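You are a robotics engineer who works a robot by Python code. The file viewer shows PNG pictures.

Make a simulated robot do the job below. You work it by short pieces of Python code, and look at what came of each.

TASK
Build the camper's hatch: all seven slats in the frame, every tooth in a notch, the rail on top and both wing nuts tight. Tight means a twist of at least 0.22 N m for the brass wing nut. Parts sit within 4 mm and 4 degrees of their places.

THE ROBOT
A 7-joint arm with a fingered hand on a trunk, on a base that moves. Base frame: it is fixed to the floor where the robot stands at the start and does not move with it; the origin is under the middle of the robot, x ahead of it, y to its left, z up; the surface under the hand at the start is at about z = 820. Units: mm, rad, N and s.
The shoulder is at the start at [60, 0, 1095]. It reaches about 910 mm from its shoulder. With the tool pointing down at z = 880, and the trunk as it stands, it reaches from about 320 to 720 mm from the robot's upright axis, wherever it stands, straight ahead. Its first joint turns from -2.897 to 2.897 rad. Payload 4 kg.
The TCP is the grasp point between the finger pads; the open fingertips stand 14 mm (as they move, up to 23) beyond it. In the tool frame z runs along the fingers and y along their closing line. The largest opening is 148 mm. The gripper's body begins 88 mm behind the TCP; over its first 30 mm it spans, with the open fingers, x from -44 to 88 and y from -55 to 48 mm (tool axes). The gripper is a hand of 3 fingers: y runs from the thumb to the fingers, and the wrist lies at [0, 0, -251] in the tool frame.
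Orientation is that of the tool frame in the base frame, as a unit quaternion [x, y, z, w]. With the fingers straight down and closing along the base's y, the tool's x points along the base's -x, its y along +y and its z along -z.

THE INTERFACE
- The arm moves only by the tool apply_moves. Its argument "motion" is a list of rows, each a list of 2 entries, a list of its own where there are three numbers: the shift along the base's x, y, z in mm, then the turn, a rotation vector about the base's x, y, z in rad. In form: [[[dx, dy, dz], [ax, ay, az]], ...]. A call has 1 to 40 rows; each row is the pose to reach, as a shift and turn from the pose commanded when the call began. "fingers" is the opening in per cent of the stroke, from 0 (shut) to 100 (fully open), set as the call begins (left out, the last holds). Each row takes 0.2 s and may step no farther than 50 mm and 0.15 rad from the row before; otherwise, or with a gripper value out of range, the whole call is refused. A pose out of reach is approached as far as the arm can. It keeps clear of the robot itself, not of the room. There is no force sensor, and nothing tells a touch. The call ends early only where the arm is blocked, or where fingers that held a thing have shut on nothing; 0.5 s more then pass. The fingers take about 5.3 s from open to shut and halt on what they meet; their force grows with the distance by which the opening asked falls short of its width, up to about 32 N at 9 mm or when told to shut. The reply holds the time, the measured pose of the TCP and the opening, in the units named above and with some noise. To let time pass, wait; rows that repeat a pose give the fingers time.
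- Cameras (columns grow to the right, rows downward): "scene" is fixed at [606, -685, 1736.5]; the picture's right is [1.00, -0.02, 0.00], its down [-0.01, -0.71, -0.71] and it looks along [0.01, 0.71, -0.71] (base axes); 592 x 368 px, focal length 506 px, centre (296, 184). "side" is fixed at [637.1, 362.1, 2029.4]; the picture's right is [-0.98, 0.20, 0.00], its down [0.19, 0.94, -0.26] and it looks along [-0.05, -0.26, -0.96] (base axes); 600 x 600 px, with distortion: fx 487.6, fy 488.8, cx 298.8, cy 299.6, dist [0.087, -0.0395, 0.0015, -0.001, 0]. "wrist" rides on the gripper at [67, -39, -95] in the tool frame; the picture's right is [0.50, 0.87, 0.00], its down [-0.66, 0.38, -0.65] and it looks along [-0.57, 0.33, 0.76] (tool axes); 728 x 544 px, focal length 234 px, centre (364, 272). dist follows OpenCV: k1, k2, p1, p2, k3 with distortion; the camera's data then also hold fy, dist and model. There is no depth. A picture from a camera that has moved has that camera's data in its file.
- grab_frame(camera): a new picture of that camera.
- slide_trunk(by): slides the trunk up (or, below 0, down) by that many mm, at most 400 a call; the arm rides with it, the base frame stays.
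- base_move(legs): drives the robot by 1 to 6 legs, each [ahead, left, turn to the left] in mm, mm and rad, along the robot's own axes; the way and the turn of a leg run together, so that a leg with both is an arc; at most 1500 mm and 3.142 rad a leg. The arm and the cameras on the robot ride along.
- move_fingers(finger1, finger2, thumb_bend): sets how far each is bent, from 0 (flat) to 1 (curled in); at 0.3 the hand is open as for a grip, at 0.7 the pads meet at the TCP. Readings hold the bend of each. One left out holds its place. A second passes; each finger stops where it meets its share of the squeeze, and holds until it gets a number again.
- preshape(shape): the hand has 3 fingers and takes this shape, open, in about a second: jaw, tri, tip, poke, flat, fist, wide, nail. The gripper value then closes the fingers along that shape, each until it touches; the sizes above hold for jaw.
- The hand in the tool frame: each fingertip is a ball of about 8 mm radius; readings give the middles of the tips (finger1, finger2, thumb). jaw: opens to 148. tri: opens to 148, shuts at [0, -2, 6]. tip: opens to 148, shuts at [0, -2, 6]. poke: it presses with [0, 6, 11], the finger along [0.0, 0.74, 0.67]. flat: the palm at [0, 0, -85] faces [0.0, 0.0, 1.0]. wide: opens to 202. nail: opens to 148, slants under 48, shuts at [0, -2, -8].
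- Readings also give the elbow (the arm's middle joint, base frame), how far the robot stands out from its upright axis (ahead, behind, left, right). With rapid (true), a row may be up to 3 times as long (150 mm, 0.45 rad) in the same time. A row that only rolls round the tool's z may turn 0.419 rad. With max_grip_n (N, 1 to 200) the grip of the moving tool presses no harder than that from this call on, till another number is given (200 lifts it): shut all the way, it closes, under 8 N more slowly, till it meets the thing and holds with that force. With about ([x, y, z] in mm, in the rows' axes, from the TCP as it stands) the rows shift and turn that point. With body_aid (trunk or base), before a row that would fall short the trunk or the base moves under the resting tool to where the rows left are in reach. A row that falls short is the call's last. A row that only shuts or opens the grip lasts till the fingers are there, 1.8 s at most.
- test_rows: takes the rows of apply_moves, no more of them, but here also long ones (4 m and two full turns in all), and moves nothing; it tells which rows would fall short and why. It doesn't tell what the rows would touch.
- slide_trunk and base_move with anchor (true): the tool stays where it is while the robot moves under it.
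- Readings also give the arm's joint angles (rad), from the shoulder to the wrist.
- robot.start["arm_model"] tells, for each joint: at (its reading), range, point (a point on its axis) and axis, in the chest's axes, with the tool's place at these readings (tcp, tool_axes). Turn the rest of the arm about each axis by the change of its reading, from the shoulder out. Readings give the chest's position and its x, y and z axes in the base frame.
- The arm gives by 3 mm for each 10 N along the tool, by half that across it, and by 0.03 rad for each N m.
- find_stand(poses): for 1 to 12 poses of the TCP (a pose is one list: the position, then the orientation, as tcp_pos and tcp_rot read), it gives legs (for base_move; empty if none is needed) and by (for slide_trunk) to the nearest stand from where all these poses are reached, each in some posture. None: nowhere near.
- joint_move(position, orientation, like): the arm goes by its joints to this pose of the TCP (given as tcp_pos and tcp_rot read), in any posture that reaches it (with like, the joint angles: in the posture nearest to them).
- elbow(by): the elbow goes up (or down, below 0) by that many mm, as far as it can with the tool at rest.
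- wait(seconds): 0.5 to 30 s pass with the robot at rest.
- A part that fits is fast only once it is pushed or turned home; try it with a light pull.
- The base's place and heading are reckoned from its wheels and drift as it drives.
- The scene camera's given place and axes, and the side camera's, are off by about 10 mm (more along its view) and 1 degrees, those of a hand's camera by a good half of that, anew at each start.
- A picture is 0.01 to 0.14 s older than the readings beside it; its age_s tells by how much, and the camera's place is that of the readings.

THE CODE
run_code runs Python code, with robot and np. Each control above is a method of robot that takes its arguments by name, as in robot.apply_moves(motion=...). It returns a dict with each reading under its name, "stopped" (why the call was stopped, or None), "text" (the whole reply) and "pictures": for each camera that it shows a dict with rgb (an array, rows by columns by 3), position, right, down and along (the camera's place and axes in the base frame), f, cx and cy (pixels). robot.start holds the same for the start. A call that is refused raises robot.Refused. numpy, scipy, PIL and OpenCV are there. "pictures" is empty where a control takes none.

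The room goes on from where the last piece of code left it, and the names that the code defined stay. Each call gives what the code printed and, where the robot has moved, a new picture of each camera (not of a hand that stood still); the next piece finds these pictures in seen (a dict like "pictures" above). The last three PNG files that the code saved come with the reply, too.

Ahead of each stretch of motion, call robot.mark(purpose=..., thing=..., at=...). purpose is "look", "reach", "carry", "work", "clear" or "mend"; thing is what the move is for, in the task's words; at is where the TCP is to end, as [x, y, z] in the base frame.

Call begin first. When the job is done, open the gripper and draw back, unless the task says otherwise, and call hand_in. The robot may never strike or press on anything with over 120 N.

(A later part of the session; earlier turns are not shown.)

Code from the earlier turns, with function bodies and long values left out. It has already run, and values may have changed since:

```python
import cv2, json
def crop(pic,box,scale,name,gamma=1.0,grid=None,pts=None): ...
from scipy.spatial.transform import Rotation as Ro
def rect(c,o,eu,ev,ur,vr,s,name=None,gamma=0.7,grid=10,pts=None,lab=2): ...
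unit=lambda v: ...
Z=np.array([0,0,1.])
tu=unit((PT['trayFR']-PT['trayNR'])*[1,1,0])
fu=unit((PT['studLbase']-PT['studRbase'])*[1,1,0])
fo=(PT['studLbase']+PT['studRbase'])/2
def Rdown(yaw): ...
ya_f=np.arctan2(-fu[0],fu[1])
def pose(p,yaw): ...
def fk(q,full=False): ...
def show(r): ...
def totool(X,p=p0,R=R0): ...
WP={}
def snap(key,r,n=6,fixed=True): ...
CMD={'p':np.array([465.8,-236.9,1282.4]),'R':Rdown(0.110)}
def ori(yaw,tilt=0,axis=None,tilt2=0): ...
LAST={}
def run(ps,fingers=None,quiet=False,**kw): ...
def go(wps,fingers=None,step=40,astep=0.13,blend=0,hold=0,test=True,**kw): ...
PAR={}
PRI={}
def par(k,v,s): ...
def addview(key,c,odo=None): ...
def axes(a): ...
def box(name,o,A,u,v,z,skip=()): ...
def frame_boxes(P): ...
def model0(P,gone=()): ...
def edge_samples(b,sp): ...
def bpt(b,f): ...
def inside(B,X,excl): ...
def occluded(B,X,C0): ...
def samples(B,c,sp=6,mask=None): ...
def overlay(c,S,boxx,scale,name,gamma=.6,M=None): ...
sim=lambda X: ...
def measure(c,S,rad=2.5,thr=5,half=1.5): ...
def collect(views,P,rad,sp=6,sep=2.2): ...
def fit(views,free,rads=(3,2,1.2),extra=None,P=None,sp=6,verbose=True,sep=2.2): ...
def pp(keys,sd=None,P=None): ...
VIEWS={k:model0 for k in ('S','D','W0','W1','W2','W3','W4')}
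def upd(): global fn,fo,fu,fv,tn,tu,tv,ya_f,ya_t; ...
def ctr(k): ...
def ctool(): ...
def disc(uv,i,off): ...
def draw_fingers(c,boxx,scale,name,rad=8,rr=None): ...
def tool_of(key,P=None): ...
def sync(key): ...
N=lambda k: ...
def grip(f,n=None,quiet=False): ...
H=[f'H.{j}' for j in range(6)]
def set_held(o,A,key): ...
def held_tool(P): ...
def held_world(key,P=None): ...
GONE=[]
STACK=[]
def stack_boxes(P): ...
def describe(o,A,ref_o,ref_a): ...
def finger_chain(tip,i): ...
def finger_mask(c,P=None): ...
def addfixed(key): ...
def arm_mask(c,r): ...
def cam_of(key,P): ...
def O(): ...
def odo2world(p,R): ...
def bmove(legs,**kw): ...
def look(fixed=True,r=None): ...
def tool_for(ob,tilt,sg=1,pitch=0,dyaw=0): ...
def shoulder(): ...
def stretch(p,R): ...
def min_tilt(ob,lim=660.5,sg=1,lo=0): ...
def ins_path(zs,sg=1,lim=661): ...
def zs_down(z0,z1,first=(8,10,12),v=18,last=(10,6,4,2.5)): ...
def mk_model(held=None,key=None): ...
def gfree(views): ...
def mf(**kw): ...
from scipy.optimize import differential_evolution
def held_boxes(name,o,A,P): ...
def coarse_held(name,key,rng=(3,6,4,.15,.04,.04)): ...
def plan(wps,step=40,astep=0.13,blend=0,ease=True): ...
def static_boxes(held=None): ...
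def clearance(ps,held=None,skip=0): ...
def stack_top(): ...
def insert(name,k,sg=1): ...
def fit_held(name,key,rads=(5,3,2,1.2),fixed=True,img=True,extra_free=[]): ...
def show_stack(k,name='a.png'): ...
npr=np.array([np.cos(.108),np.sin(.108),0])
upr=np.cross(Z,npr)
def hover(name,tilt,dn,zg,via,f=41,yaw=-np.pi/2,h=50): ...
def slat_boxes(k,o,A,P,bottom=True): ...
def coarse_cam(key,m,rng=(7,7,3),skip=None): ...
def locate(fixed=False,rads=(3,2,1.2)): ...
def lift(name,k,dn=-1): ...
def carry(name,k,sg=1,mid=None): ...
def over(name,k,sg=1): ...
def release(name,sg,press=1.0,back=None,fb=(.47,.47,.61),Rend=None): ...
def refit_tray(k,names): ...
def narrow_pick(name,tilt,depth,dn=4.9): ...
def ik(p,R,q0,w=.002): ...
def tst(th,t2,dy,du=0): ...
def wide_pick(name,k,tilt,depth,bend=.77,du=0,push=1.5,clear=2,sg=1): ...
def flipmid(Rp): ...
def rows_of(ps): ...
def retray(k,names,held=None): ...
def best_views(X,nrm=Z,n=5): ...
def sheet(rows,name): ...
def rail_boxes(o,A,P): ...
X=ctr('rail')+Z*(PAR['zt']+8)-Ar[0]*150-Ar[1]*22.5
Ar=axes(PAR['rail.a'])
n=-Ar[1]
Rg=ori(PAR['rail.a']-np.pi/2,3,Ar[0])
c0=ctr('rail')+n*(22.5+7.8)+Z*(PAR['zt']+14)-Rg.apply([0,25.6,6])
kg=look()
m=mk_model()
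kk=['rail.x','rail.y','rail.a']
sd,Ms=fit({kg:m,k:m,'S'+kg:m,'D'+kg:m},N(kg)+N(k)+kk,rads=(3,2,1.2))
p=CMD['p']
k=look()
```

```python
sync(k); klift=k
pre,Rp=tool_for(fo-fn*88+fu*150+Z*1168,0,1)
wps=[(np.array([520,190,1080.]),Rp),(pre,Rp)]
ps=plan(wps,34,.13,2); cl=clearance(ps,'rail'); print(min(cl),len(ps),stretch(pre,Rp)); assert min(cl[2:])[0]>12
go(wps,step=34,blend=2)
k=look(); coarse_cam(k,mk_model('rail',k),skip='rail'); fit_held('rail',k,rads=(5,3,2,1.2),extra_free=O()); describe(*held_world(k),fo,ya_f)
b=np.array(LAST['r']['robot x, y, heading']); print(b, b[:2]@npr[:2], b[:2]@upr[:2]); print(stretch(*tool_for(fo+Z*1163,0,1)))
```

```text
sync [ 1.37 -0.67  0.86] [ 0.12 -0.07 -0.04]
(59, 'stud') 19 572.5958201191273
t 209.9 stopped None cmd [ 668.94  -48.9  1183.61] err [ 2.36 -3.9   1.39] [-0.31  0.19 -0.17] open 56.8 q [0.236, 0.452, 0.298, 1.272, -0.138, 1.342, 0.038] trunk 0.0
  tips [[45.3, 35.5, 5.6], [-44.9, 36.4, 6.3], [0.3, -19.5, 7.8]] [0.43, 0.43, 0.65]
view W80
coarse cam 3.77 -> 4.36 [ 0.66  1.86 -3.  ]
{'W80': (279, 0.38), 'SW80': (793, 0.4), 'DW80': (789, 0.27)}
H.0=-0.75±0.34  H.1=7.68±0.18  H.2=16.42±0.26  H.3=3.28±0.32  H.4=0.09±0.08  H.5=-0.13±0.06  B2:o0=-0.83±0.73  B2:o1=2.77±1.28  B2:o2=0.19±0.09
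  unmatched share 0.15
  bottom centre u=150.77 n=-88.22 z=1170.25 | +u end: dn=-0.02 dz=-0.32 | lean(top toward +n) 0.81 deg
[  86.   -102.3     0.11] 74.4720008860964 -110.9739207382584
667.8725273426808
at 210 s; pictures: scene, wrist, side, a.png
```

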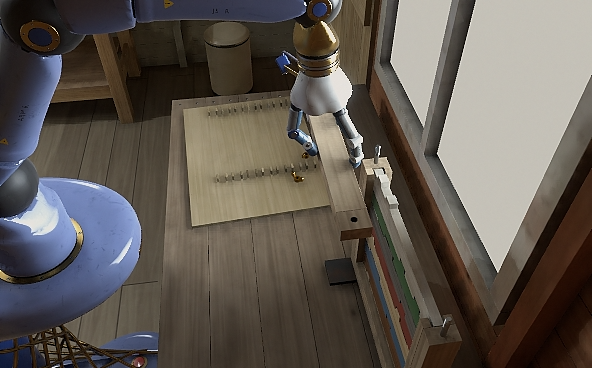

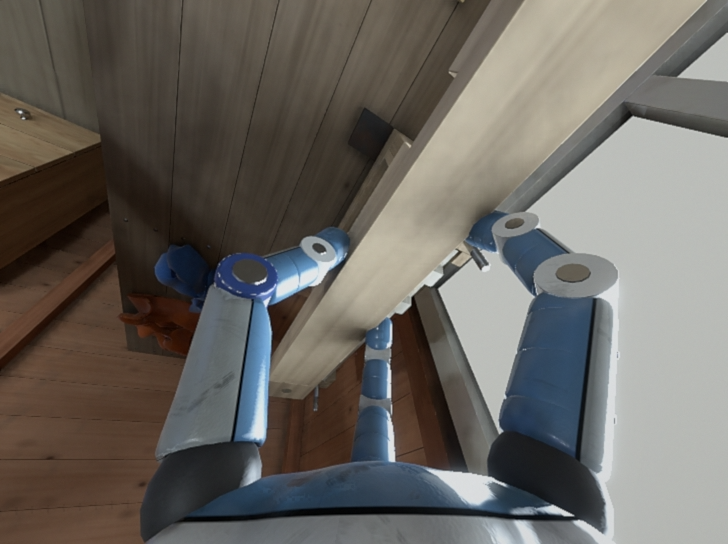

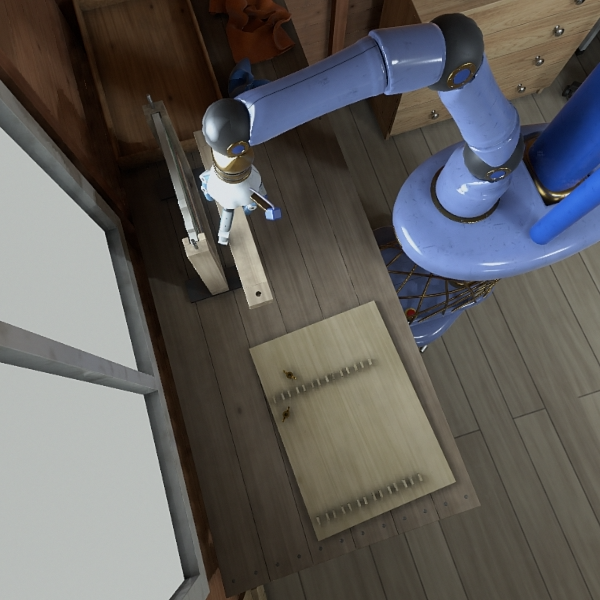

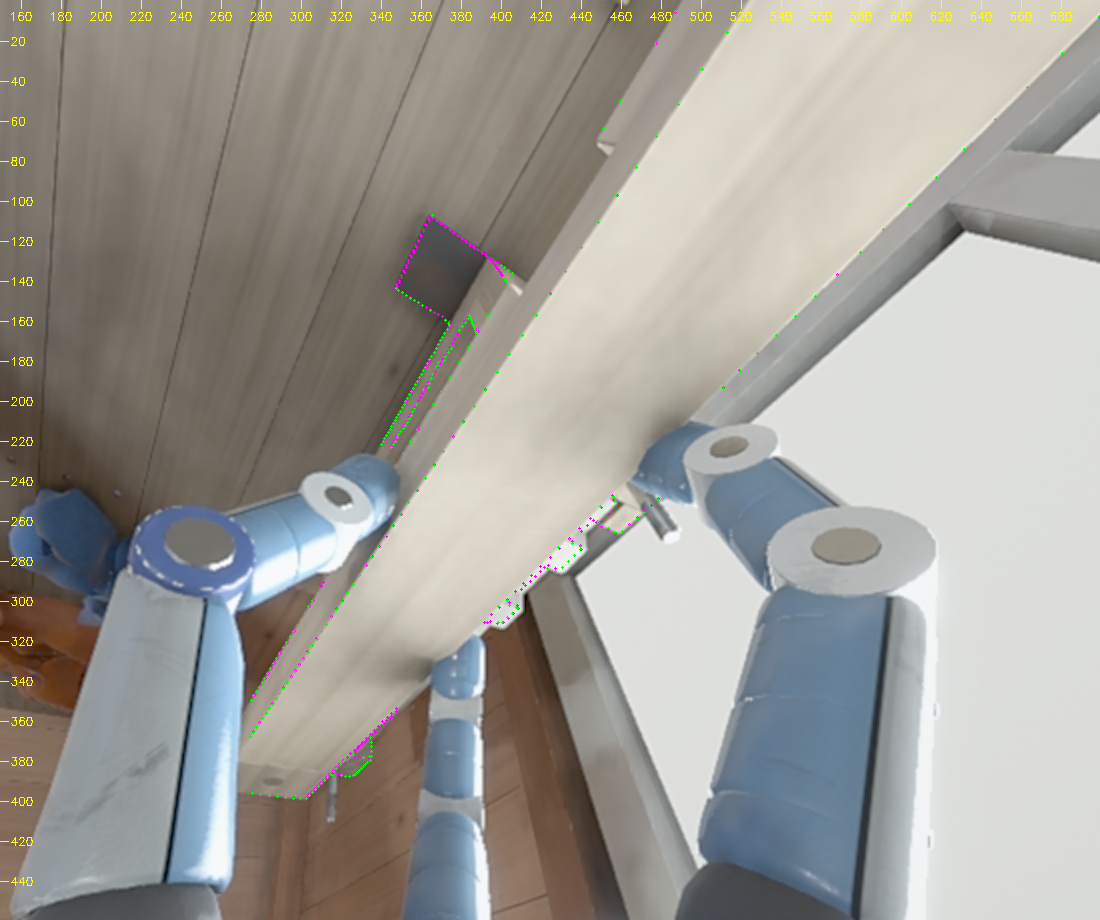

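```python
names=[n_ for n_,s in STACK]; hs=[n_+'.h' for n_ in names]; pp(hs+['fr.strip','th','T','L'])
for a in hs: PRI[a]=(PAR[a],1.0)
PAR['cream.h']+=.8; PAR['gray.h']+=.8; PAR['green.h']+=.8; PAR['white.h']+=.3
m75=VIEWS['W75']; m80=mk_model('rail',k)
V={'W75':m75,'SW75':m75,'DW75':m75,k:m80,'S'+k:m80,'D'+k:m80}
sd,Ms=fit(V,hs+N('W75')+N(k)+H,rads=(2,1.2,1.2),sp=4); pp(hs+H,sd); print(stack_top())
describe(*held_world(k),fo,ya_f)
ims=[]
for s in (1,-1):
    X=fo+fu*167.5*s+Z*1150; row=[]
    for key in (k,'S'+k,'D'+k):
        c=cam_of(key,PAR); v=c['position']-X; e=np.cross(Z,v); e/=np.linalg.norm(e)
        row.append(rect(c,X-Z*1150,e,Z,(-20,20),(1110,1172),9,None,grid=5,pts=[(-4,1159),(4,1159),(-4,1119.4),(4,1119.4)],gamma=1))
    ims.append(row)
sheet(ims,'b.png')
```

```text
brown.h=39.60  blue.h=31.68  cream.h=37.37  red.h=33.64  gray.h=35.48  green.h=29.60  white.h=39.63  fr.strip=2.08  th=8.95  T=15.03  L=306.72
{'W75': (359, 0.35), 'SW75': (763, 0.31), 'DW75': (759, 0.3), 'W80': (309, 0.34), 'SW80': (780, 0.28), 'DW80': (783, 0.24)}
brown.h=40.02±0.93  blue.h=32.10±0.93  cream.h=37.79±0.93  red.h=34.06±0.93  gray.h=35.90±0.93  green.h=30.02±0.93  white.h=40.05±0.93  H.0=-0.34±0.31  H.1=7.71±0.18  H.2=16.41±0.27  H.3=3.27±0.32  H.4=0.06±0.08  H.5=-0.14±0.06
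1118.3442120980028
  bottom centre u=150.79 n=-88.31 z=1170.22 | +u end: dn=-0.04 dz=-0.29 | lean(top toward +n) 0.79 deg
at 210 s; pictures: b.png
```

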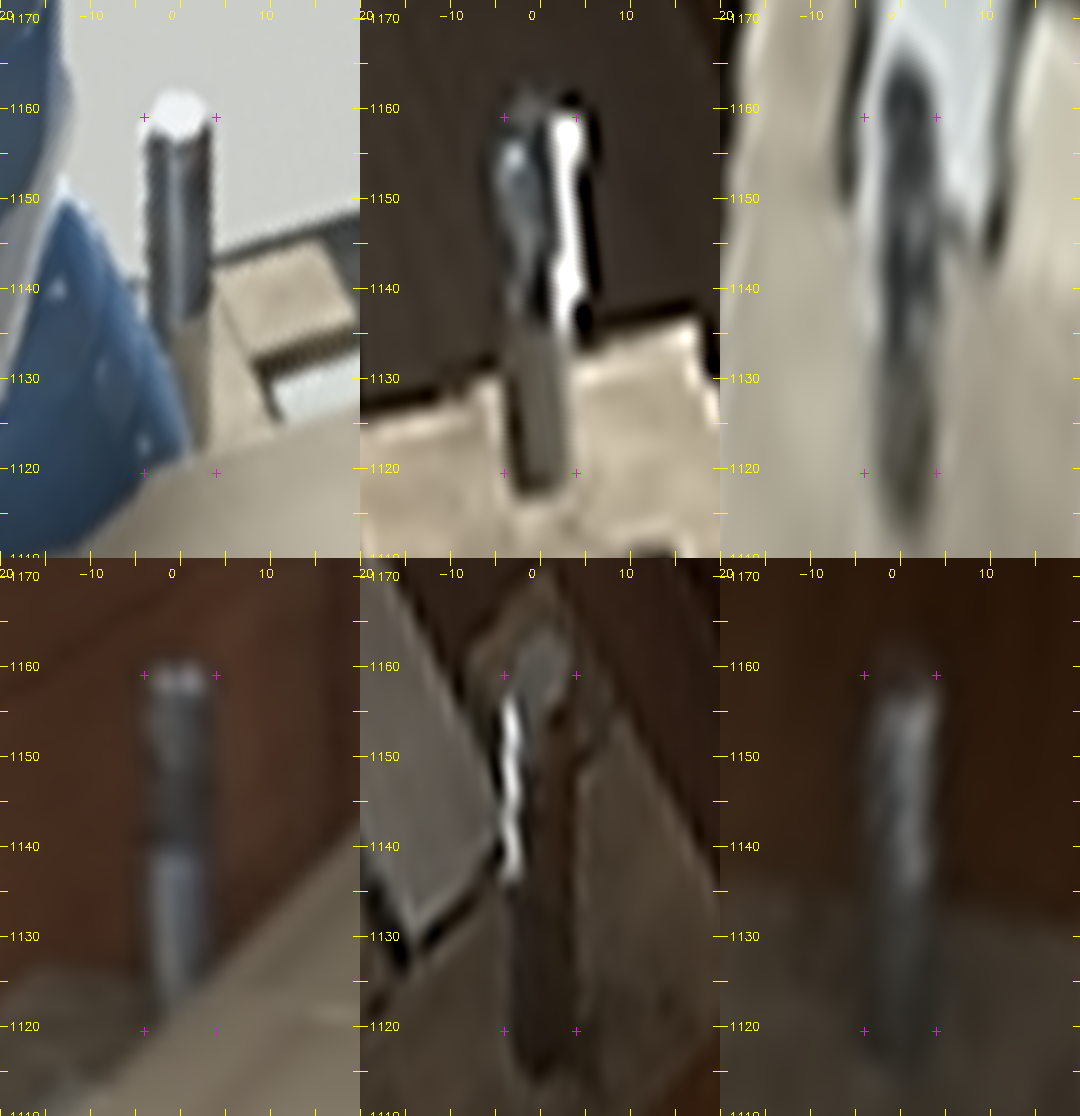

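```python
sync(k); z=1164; t0=min_tilt(fo+Z*z,660,1); print(t0)
wps=[tool_for(fo-fn*48+fu*25+Z*1169,t0,1)+(30,),tool_for(fo-fn*12+Z*1167,t0,1)+(18,),tool_for(fo+Z*z,t0,1)+(7,)]
ps=plan(wps,30,.13,1); print([round(stretch(*q)) for q in ps]); print(clearance(ps,'rail'))
go(wps,blend=1)
k=look(); fit_held('rail',k,rads=(4,2,1.2),extra_free=O()); describe(*held_world(k),fo,ya_f)
```

```text
sync [-0.24  0.86  2.21] [-0.16  0.22  0.04]
2.0
[577, 584, 593, 603, 615, 629, 643, 653, 657, 659, 660]
[(52, 'stud'), (44, 'stud'), (41, 'stud'), (32, 'stud'), (23, 'stud'), (12, 'stud'), (10, 'stud'), (13, 'stud'), (15, 'stud'), (15, 'stud'), (15, 'stud')]
t 212.6 stopped None cmd [ 773.97 -187.09 1179.14] err [ 3.13 -4.51 -2.44] [ 0.24 -0.15 -0.31] open 56.8 q [0.337, 0.948, 0.227, 0.422, -0.15, 1.639, -0.248] trunk 0.0
  tips [[45.3, 35.5, 5.6], [-44.9, 36.4, 6.3], [0.3, -19.5, 7.8]] [0.43, 0.43, 0.65]
view W81
{'W81': (356, 0.36), 'SW81': (595, 0.29), 'DW81': (686, 0.19)}
H.0=-1.28±0.70  H.1=7.86±0.19  H.2=16.98±0.31  H.3=3.56±0.34  H.4=-0.04±0.09  H.5=-0.09±0.06  B2:o0=-2.91±0.76  B2:o1=1.87±1.43  B2:o2=0.17±0.08
  unmatched share 0.09
  bottom centre u=0.04 n=1.68 z=1161.36 | +u end: dn=0.59 dz=0.42 | lean(top toward +n) -2.00 deg
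at 213 s; pictures: scene, wrist, side, a.png
```

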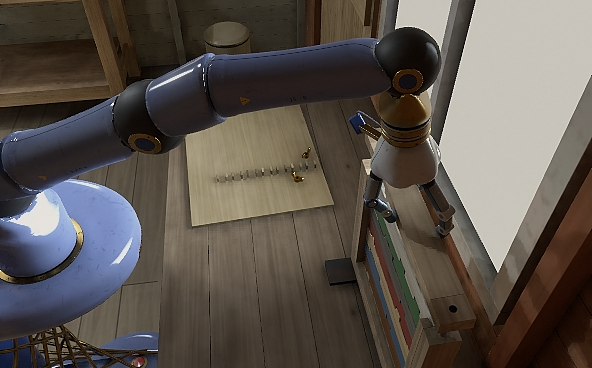

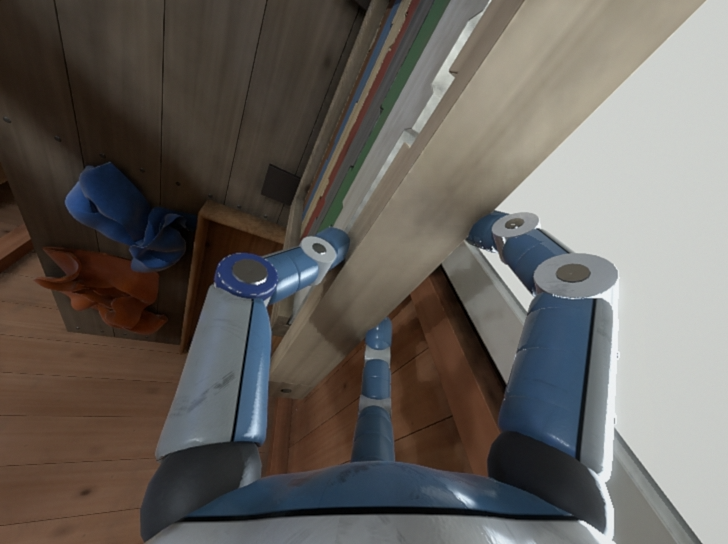

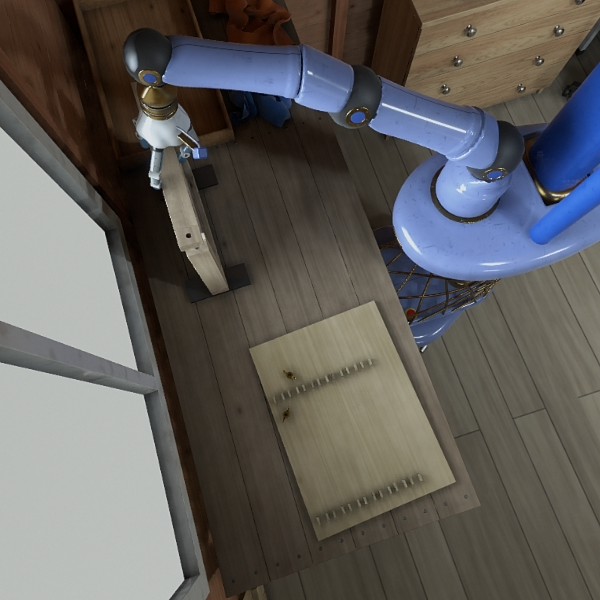

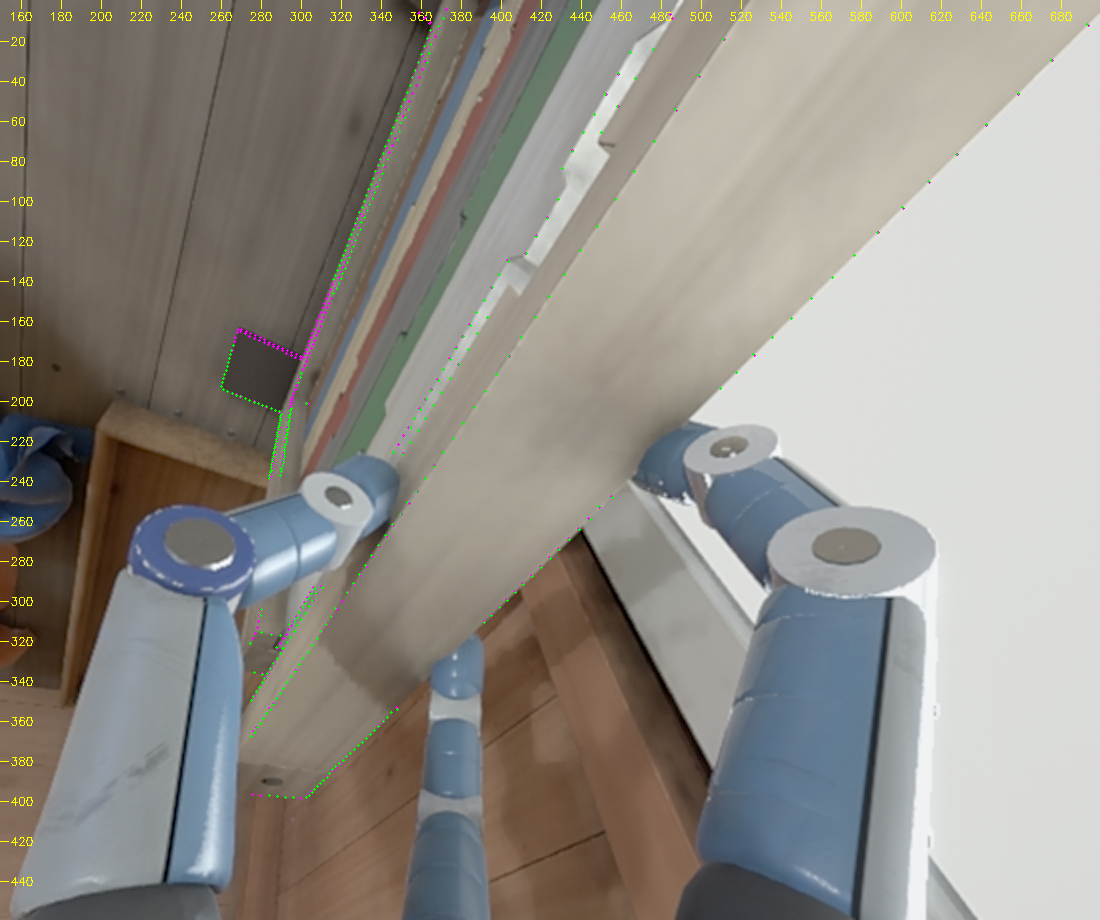

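```python
def holes(k,png='b.png'):
    o,A=held_world(k); row=[]; row2=[]
    for key,s in (('S'+k,-1),('D'+k,1),(k,-1)):
        c=cam_of(key,PAR); X=o+A[0]*167.5*s+A[2]*PAR['rail.h']
        cir=[(5*np.cos(a),5*np.sin(a)) for a in np.arange(0,6.28,np.pi/2)]+[(17.5*s,22.45),(17.5*s,-22.45)]
        row.append(rect(c,X,A[0],A[1],(-22,22),(-27,27),10,None,grid=5,pts=cir))
        # circle fit on radial gradient
        im=rect(c,X,A[0],A[1],(-10,10),(-10,10),10,None,grid=None).astype(np.float32).mean(2)
        an=np.linspace(0,2*np.pi,72,endpoint=False)
        def sc(x):
            f=lambda r: cv2.remap(im,((x[0]+r*np.cos(an)+10)*10).astype(np.float32)[None],((10-x[1]-r*np.sin(an))*10).astype(np.float32)[None],cv2.INTER_LINEAR)[0]
            return -np.mean(np.sqrt(np.maximum(f(x[2]+.5)-f(x[2]-.5),0)))
        r=differential_evolution(sc,[(-3,3),(-3,3),(4,6)],seed=0,tol=1e-5,polish=False); print(key,'hole offset u,n,r',r.x*[1,-1,1])
    sheet([row],png)
holes(k)
```

```text
SW81 hole offset u,n,r [ 0.02 -0.11  4.74]
DW81 hole offset u,n,r [-0.43 -0.02  4.44]
W81 hole offset u,n,r [0.72 0.08 4.82]
at 213 s; pictures: b.png
```

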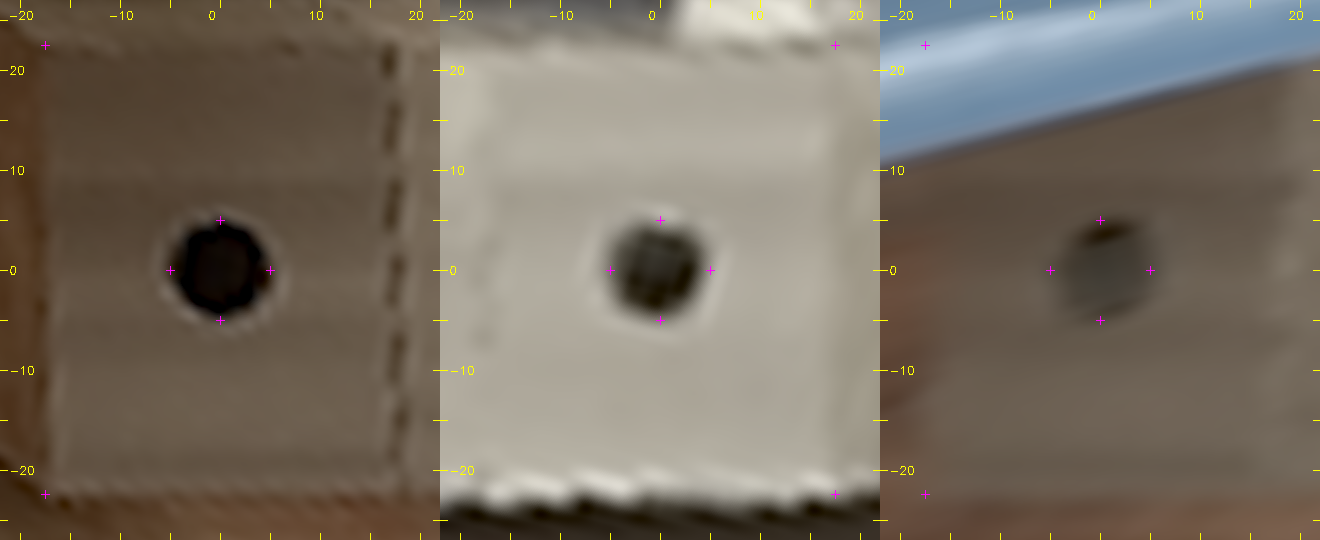

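```python
sync(k); z=1160.8; t0=min_tilt(fo+Z*z,659,1); print(t0)
run([tool_for(fo+Z*z,t0,1)])
k=look(); fit_held('rail',k,rads=(3,2,1.2),extra_free=O(),img=False); describe(*held_world(k),fo,ya_f); holes(k)
```

```text
sync [ 1.24  1.09 -2.14] [ 0.28 -0.26 -0.15]
2.0
t 213.2 stopped None cmd [ 773.54 -186.23 1176.43] err [ 1.56 -5.97  0.67] [ 0.12  0.13 -0.38] open 56.8 q [0.344, 0.923, 0.229, 0.473, -0.147, 1.614, -0.244] trunk 0.0
  tips [[45.3, 35.5, 5.6], [-44.9, 36.4, 6.3], [0.3, -19.5, 7.8]] [0.43, 0.43, 0.65]
view W82
{'W82': (344, 0.37), 'SW82': (608, 0.28), 'DW82': (690, 0.21)}
H.0=-1.16±0.70  H.1=7.85±0.17  H.2=16.85±0.30  H.3=3.54±0.31  H.4=-0.00±0.09  H.5=-0.14±0.06  B2:o0=-1.69±0.76  B2:o1=1.94±1.44  B2:o2=0.23±0.08
  unmatched share 0.19
  bottom centre u=0.34 n=-0.66 z=1161.97 | +u end: dn=0.30 dz=0.54 | lean(top toward +n) -2.00 deg
SW82 hole offset u,n,r [ 0.   -0.2   4.87]
DW82 hole offset u,n,r [-0.45  0.56  4.41]
W82 hole offset u,n,r [ 0.89 -0.23  4.74]
at 213 s; pictures: scene, wrist, side, b.png
```

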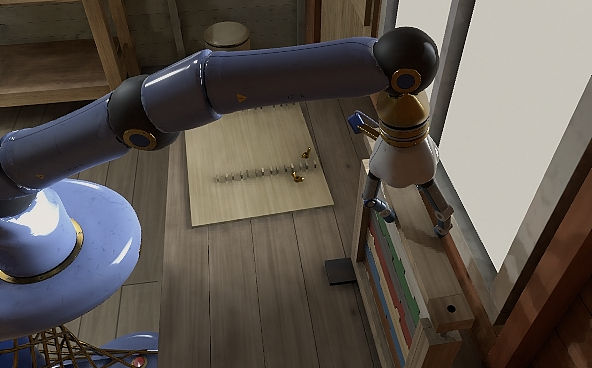

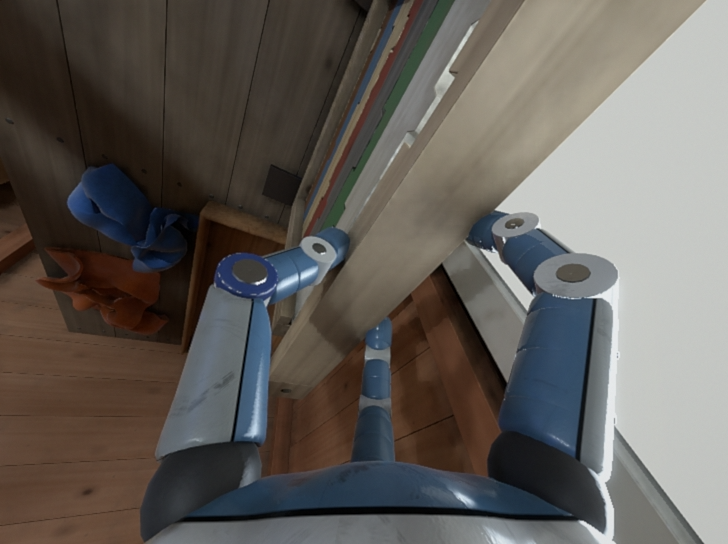

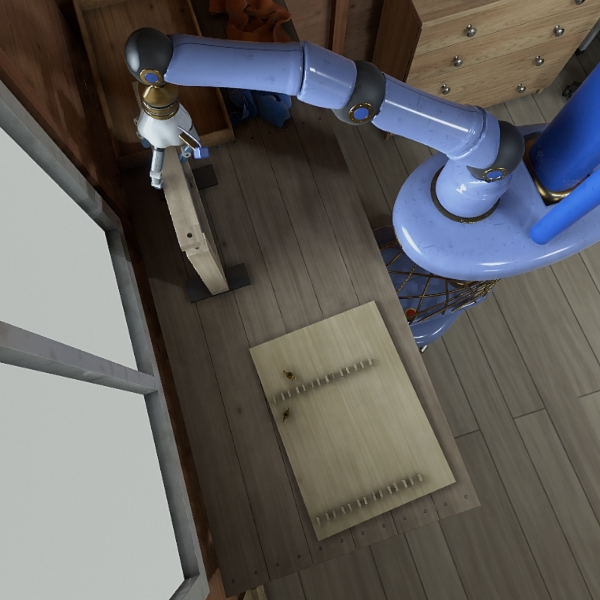

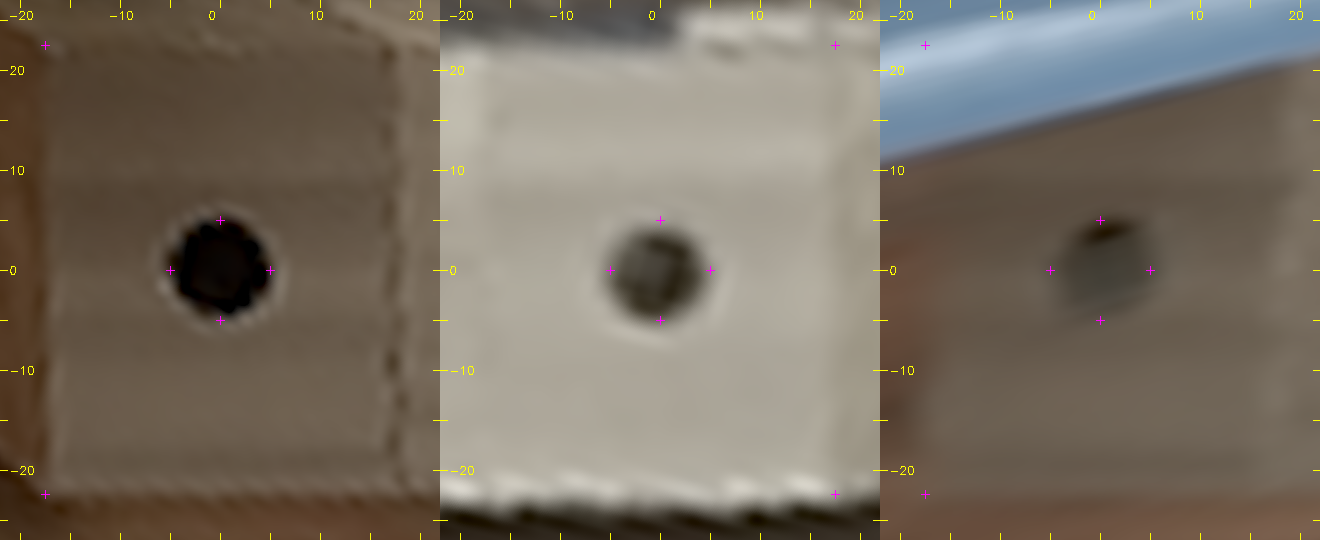

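```python
sync(k); h0=np.array([PAR[x] for x in H])
ps=[tool_for(fo+Z*z-fn*.15,t,1,0,.001) for z,t in [(1161,2),(1159.8,2),(1158.6,1.9),(1157,1.8),(1155.5,1.7),(1154,1.6)]]
print([round(stretch(*q)) for q in ps]); run(ps)
k=look(); fit_held('rail',k,rads=(5,3,2,1.2),extra_free=O()); describe(*held_world(k),fo,ya_f); holes(k)
```

```text
sync [-0.64  0.13  1.06] [ 0.17  0.04 -0.17]
[658, 657, 657, 657, 657, 657]
t 214.6 stopped None cmd [ 773.55 -186.34 1169.58] err [ 1.85 -4.96 -1.38] [-0.24 -0.24 -0.  ] open 56.8 q [0.347, 0.906, 0.227, 0.532, -0.15, 1.571, -0.25] trunk 0.0
  tips [[44.8, 37.3, 4.8], [-44.9, 36.4, 6.3], [0.3, -19.5, 7.8]] [0.43, 0.43, 0.65]
view W83
{'W83': (339, 0.38), 'SW83': (630, 0.28), 'DW83': (672, 0.19)}
H.0=-0.77±0.70  H.1=7.93±0.21  H.2=16.82±0.34  H.3=3.45±0.34  H.4=0.00±0.10  H.5=-0.02±0.07  B2:o0=-0.90±0.81  B2:o1=2.48±1.53  B2:o2=0.17±0.09
  unmatched share 0.08
  bottom centre u=-0.03 n=0.58 z=1153.09 | +u end: dn=-0.28 dz=-0.72 | lean(top toward +n) -2.03 deg
SW83 hole offset u,n,r [-0.04 -0.28  4.8 ]
DW83 hole offset u,n,r [-0.18  0.17  4.47]
W83 hole offset u,n,r [ 0.5  -0.18  4.66]
at 215 s; pictures: scene, wrist, side, a.png, b.png
```

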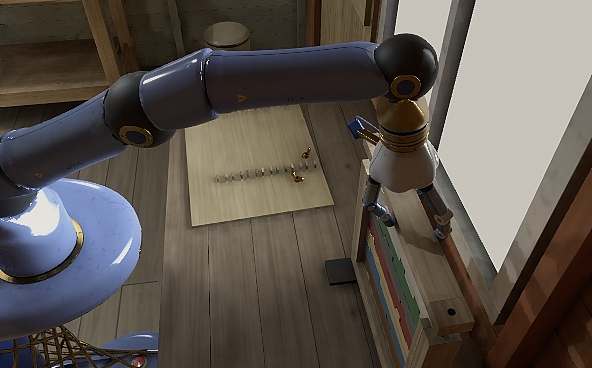

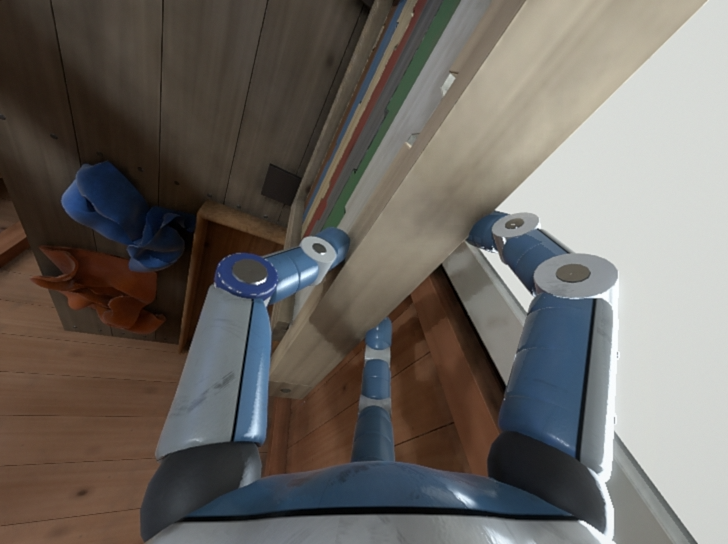

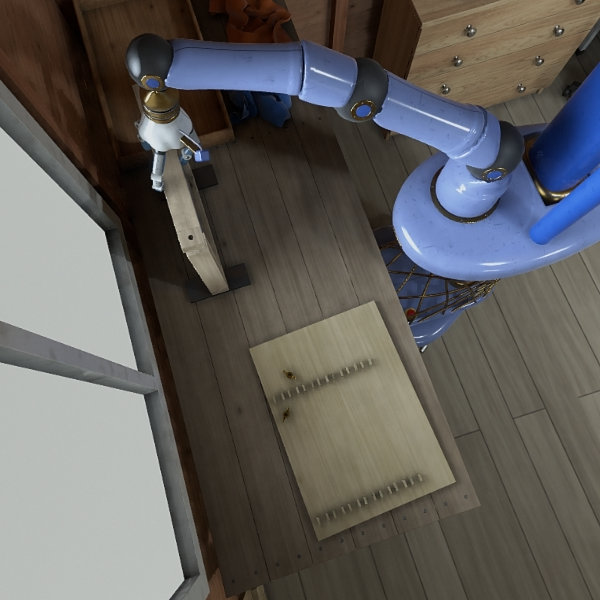

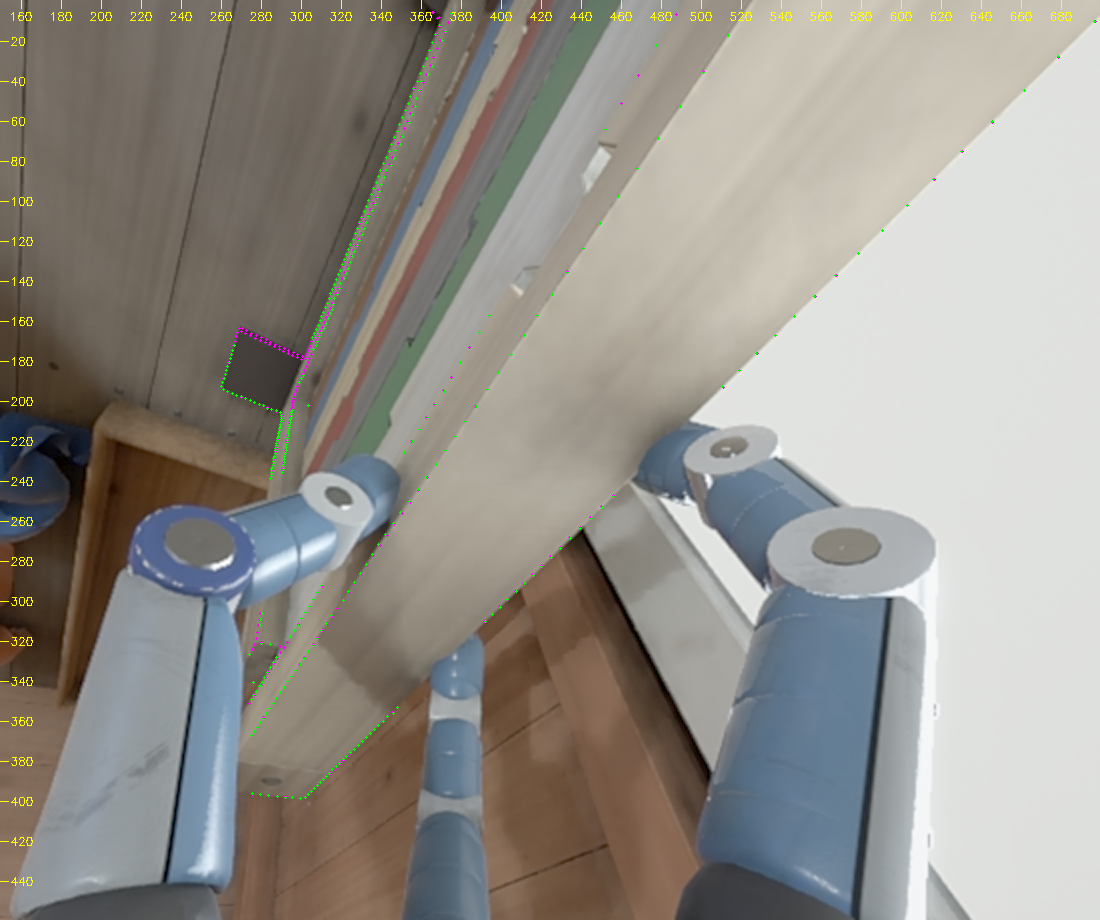

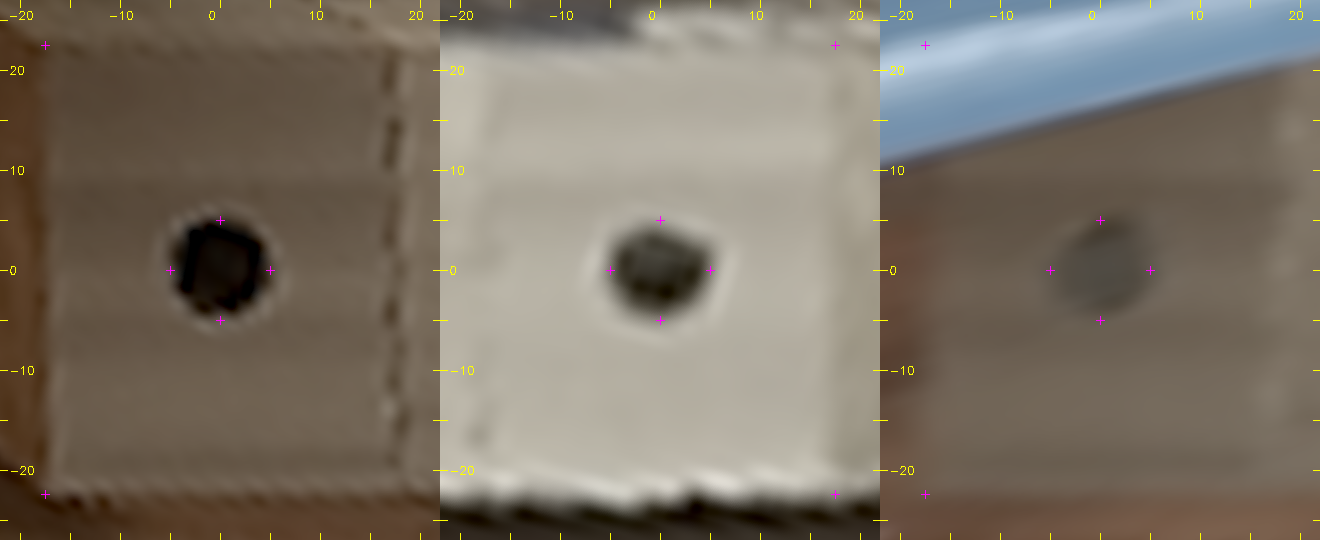

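```python
sync(k)
ps=[tool_for(fo+Z*z+fn*.2,t,1,-.1) for z,t in [(1150,1.5),(1145,1.0),(1140,.5),(1135,.2),(1130,.1),(1126,0),(1123,0),(1120.5,0),(1118.8,0)]]
print([round(stretch(*q)) for q in ps]); run(ps)
k=look(); fit_held('rail',k,rads=(5,3,2,1.2),extra_free=O()); describe(*held_world(k),fo,ya_f)
```

```text
sync [ 0.6  -0.31 -1.02] [-0.24 -0.38  0.16]
[656, 656, 656, 655, 654, 653, 652, 651, 650]
t 216.6 stopped None cmd [ 774.33 -186.62 1134.63] err [ 1.77 -4.88  0.07] [0.19 0.15 0.11] open 56.8 q [0.347, 0.93, 0.222, 0.586, -0.152, 1.531, -0.244] trunk 0.0
  tips [[44.8, 37.3, 4.8], [-44.9, 36.4, 6.3], [0.3, -19.5, 7.8]] [0.43, 0.43, 0.65]
view W84
{'W84': (325, 0.4), 'SW84': (548, 0.27), 'DW84': (636, 0.18)}
H.0=-1.00±0.72  H.1=7.61±0.19  H.2=15.93±0.31  H.3=4.01±0.32  H.4=0.07±0.10  H.5=-0.04±0.07  B2:o0=-1.30±0.81  B2:o1=3.26±1.56  B2:o2=0.13±0.09
  unmatched share 0.04
  bottom centre u=0.23 n=0.13 z=1120.81 | +u end: dn=-0.35 dz=0.17 | lean(top toward +n) 0.74 deg
at 217 s; pictures: scene, wrist, side, a.png
```

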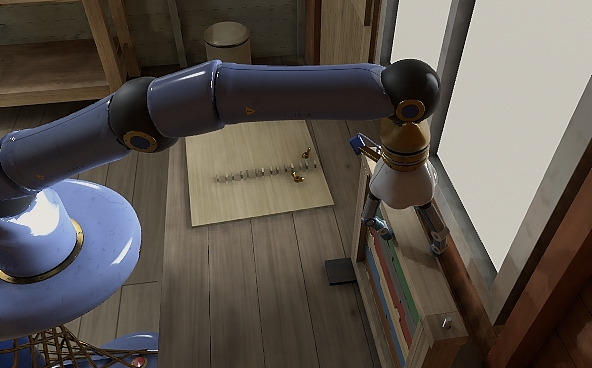

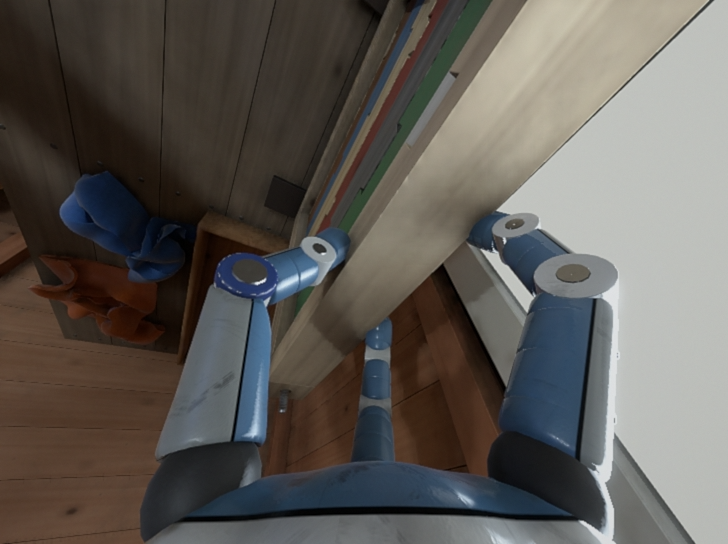

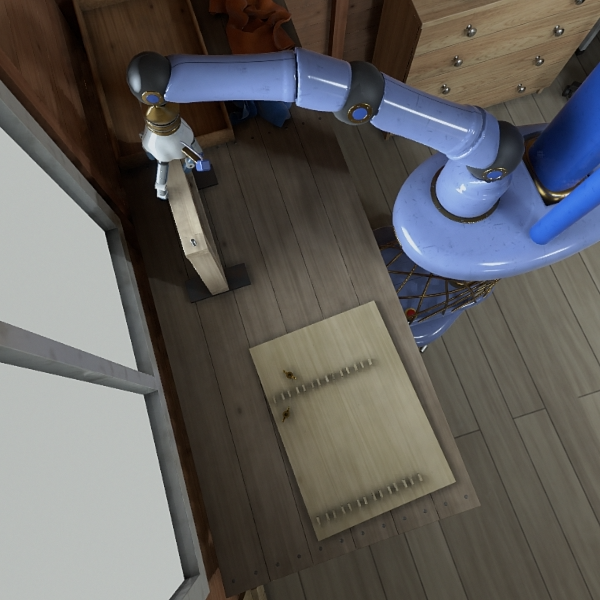

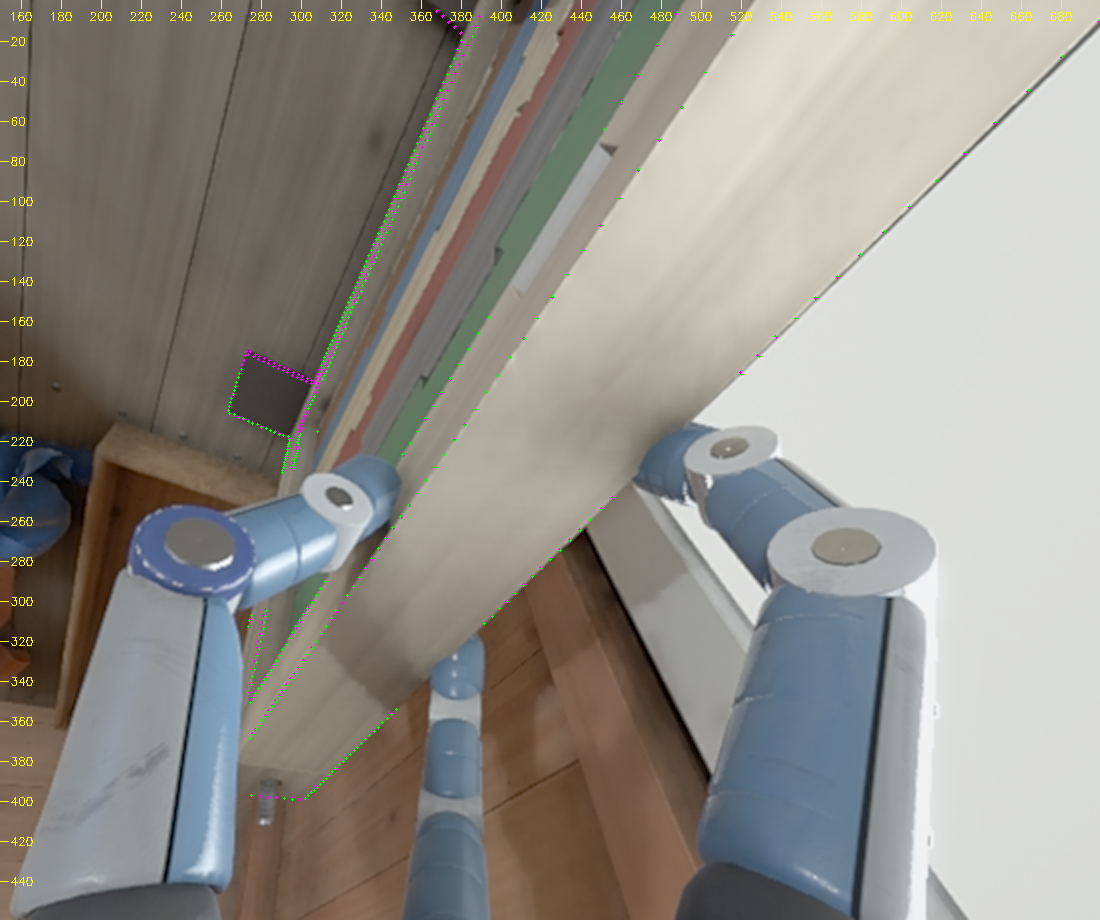

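```python
end=fo-fn*125+fu*70+Z*1172
robot.mark(purpose="clear",thing="rail",at=[float(x) for x in end])
mf(finger1=.31,finger2=.31,thumb_bend=.59); GONE.append('rail')
par('ron.u',0,1); par('ron.n',0,1); par('ron.z',1120,1.5); par('ron.a',0,.005); par('ron.p',0,.01)
_mk0=mk_model
def mk_model(held=None,key=None):
    m0=_mk0(held,key)
    def m(P):
        A=axes(P['fr.a']+P['ron.a'])@Ro.from_rotvec(fn*P['ron.p']).as_matrix().T
        return m0(P)+rail_boxes(np.array([P['fr.x'],P['fr.y'],P['ron.z']])+fu*P['ron.u']+fn*P['ron.n'],A,P)
    return m
go([(CMD['p']+Z*34,ori(ya_f-np.pi/2,8),14),(end,ori(ya_f-np.pi/2,4),30)],blend=.8)
k=look(); m=mk_model(); addfixed(k); coarse_cam(k,m,(4,4,2)); RON=['ron.u','ron.n','ron.z','ron.a','ron.p']
sd,Ms=fit({k:m,'S'+k:m,'D'+k:m},N(k)+O()+RON,rads=(3,2,1.2),sp=4); pp(O()+RON,sd); VIEWS[k]=m
rect(cam_of(k,PAR),fo-fn*22.4,-fu,Z,(-195,-20),(1080,1175),7,'a.png')
```

```text
t 217.9 None 77.6 [0.34, 0.33, 0.59] [[66.4, 35.7, 6.6], [-66.3, 39.1, 5.8], [0.2, -28.7, 5.5]]
t 220.3 stopped None cmd [ 651.32 -131.96 1172.  ] err [ 3.58 -4.74 -0.3 ] [-0.17  0.17 -0.02] open 82.0 q [0.375, 0.417, 0.244, 1.356, -0.093, 1.312, -0.15] trunk 0.0
  tips [[69.0, 39.5, 5.7], [-68.1, 39.6, 5.8], [0.4, -27.8, 5.8]] [0.31, 0.31, 0.59]
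view W85
coarse cam 4.12 -> 4.37 [1.21 0.07 0.31]
{'W85': (563, 0.36), 'SW85': (799, 0.27), 'DW85': (718, 0.21)}
B2:o0=-0.92±0.84  B2:o1=1.81±1.54  B2:o2=0.24±0.10  ron.u=0.68±0.14  ron.n=-1.18±0.16  ron.z=1119.96±0.27  ron.a=-0.03±0.06  ron.p=-0.05±0.06
at 220 s; pictures: scene, wrist, side, a.png
```

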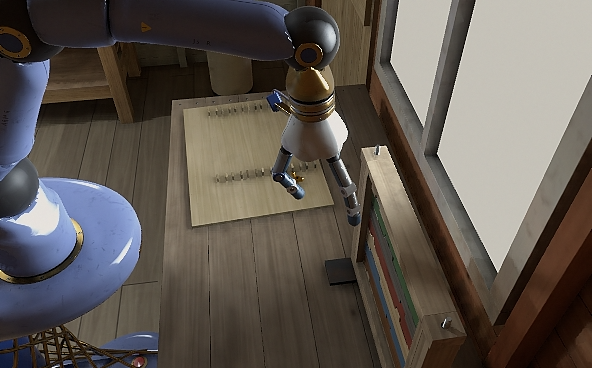

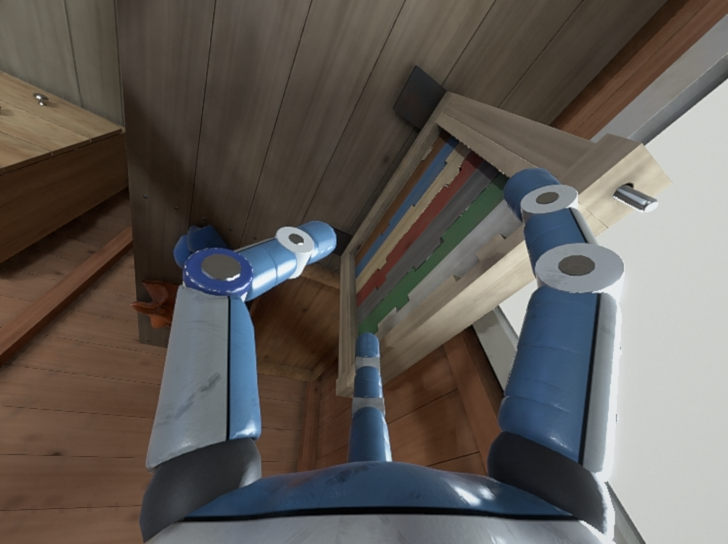

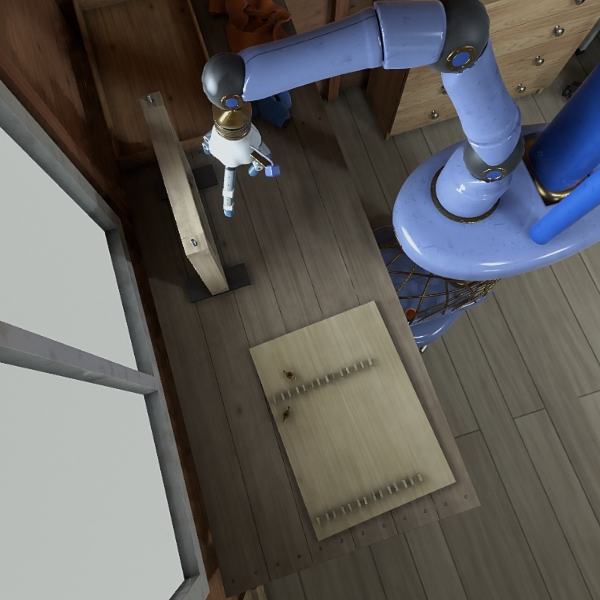

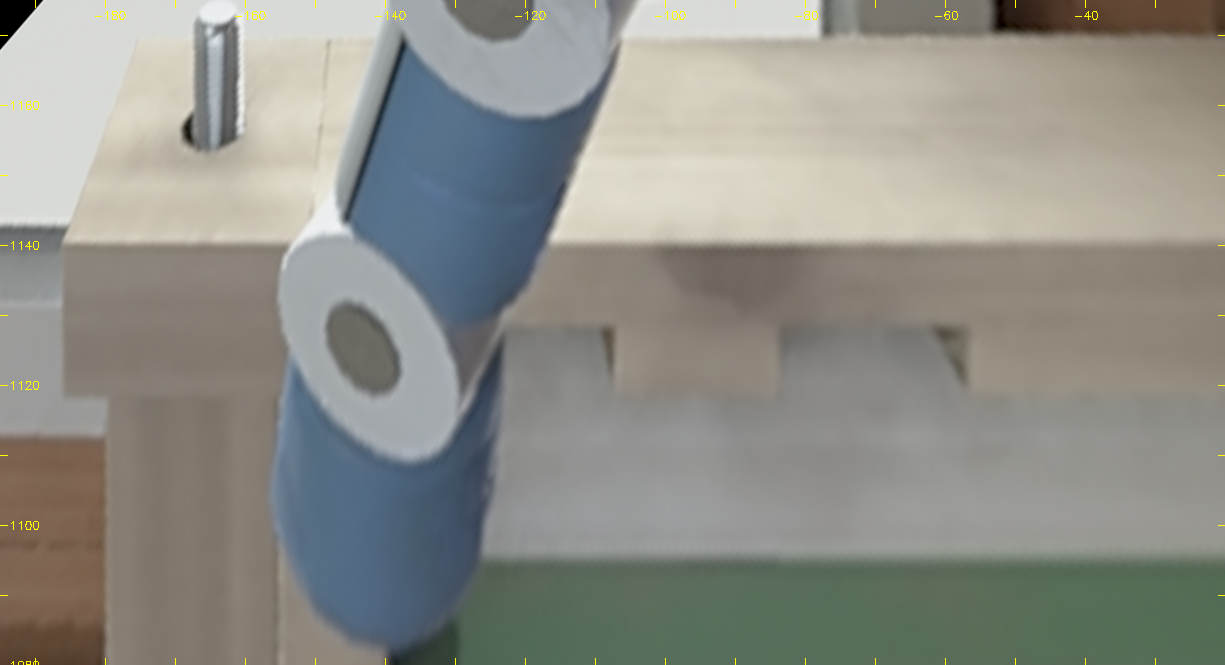

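```python
for a in RON: PRI[a]=(PAR[a],PRI[a][1])
rows=[]
for X in ([630,233,840.],[656,321,840.]):
    X=np.array(X); bv=best_views(X,n=14); print([(b[0],b[1],b[3]) for b in bv]); row=[]
    last=None
    for b in bv:
        if last is not None and np.linalg.norm(b[2]-last)<6: continue
        last=b[2]
        c=cam_of(b[1],PAR); v=c['position']-X; v/=np.linalg.norm(v); e=np.cross(Z,v); e/=np.linalg.norm(e)
        im=rect(c,X,e,np.cross(v,e),(-28,28),(-25,25),6,None,grid=5,gamma=.9); cv2.putText(im,b[1],(200,285),0,.6,(255,0,0),2); row.append(im)
    rows+= [row[:4],row[4:8]]
sheet([r for r in rows if r],'a.png')
X=fo+fu*167.5+Z*1150; c=cam_of(k,PAR); v=c['position']-X; e=np.cross(Z,v); e/=np.linalg.norm(e)
rect(c,X-Z*1150,e,Z,(-14,14),(1135,1167),22,'b.png',grid=5,gamma=1)
```

```text
[(238, 'W56', 0.39), (255, 'W36', 0.38), (256, 'W37', 0.38), (274, 'W7', 0.4), (275, 'W6', 0.4), (278, 'W55', 0.53), (294, 'W35', 0.51), (298, 'W38', 0.56), (310, 'W5', 0.53), (313, 'W77', 0.28), (313, 'W78', 0.28), (324, 'W23', 0.31), (324, 'W24', 0.31), (325, 'W8', 0.59)]
[(209, 'W56', 0.49), (243, 'W7', 0.47), (244, 'W6', 0.47), (248, 'W55', 0.64), (277, 'W15', 0.35), (277, 'W16', 0.35), (280, 'W5', 0.6), (294, 'W8', 0.66), (298, 'W44', 0.53), (316, 'W14', 0.49), (326, 'W26', 0.45), (332, 'W22', 0.44), (341, 'W29', 0.48), (343, 'W4', 0.78)]
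at 220 s; pictures: a.png, b.png
```

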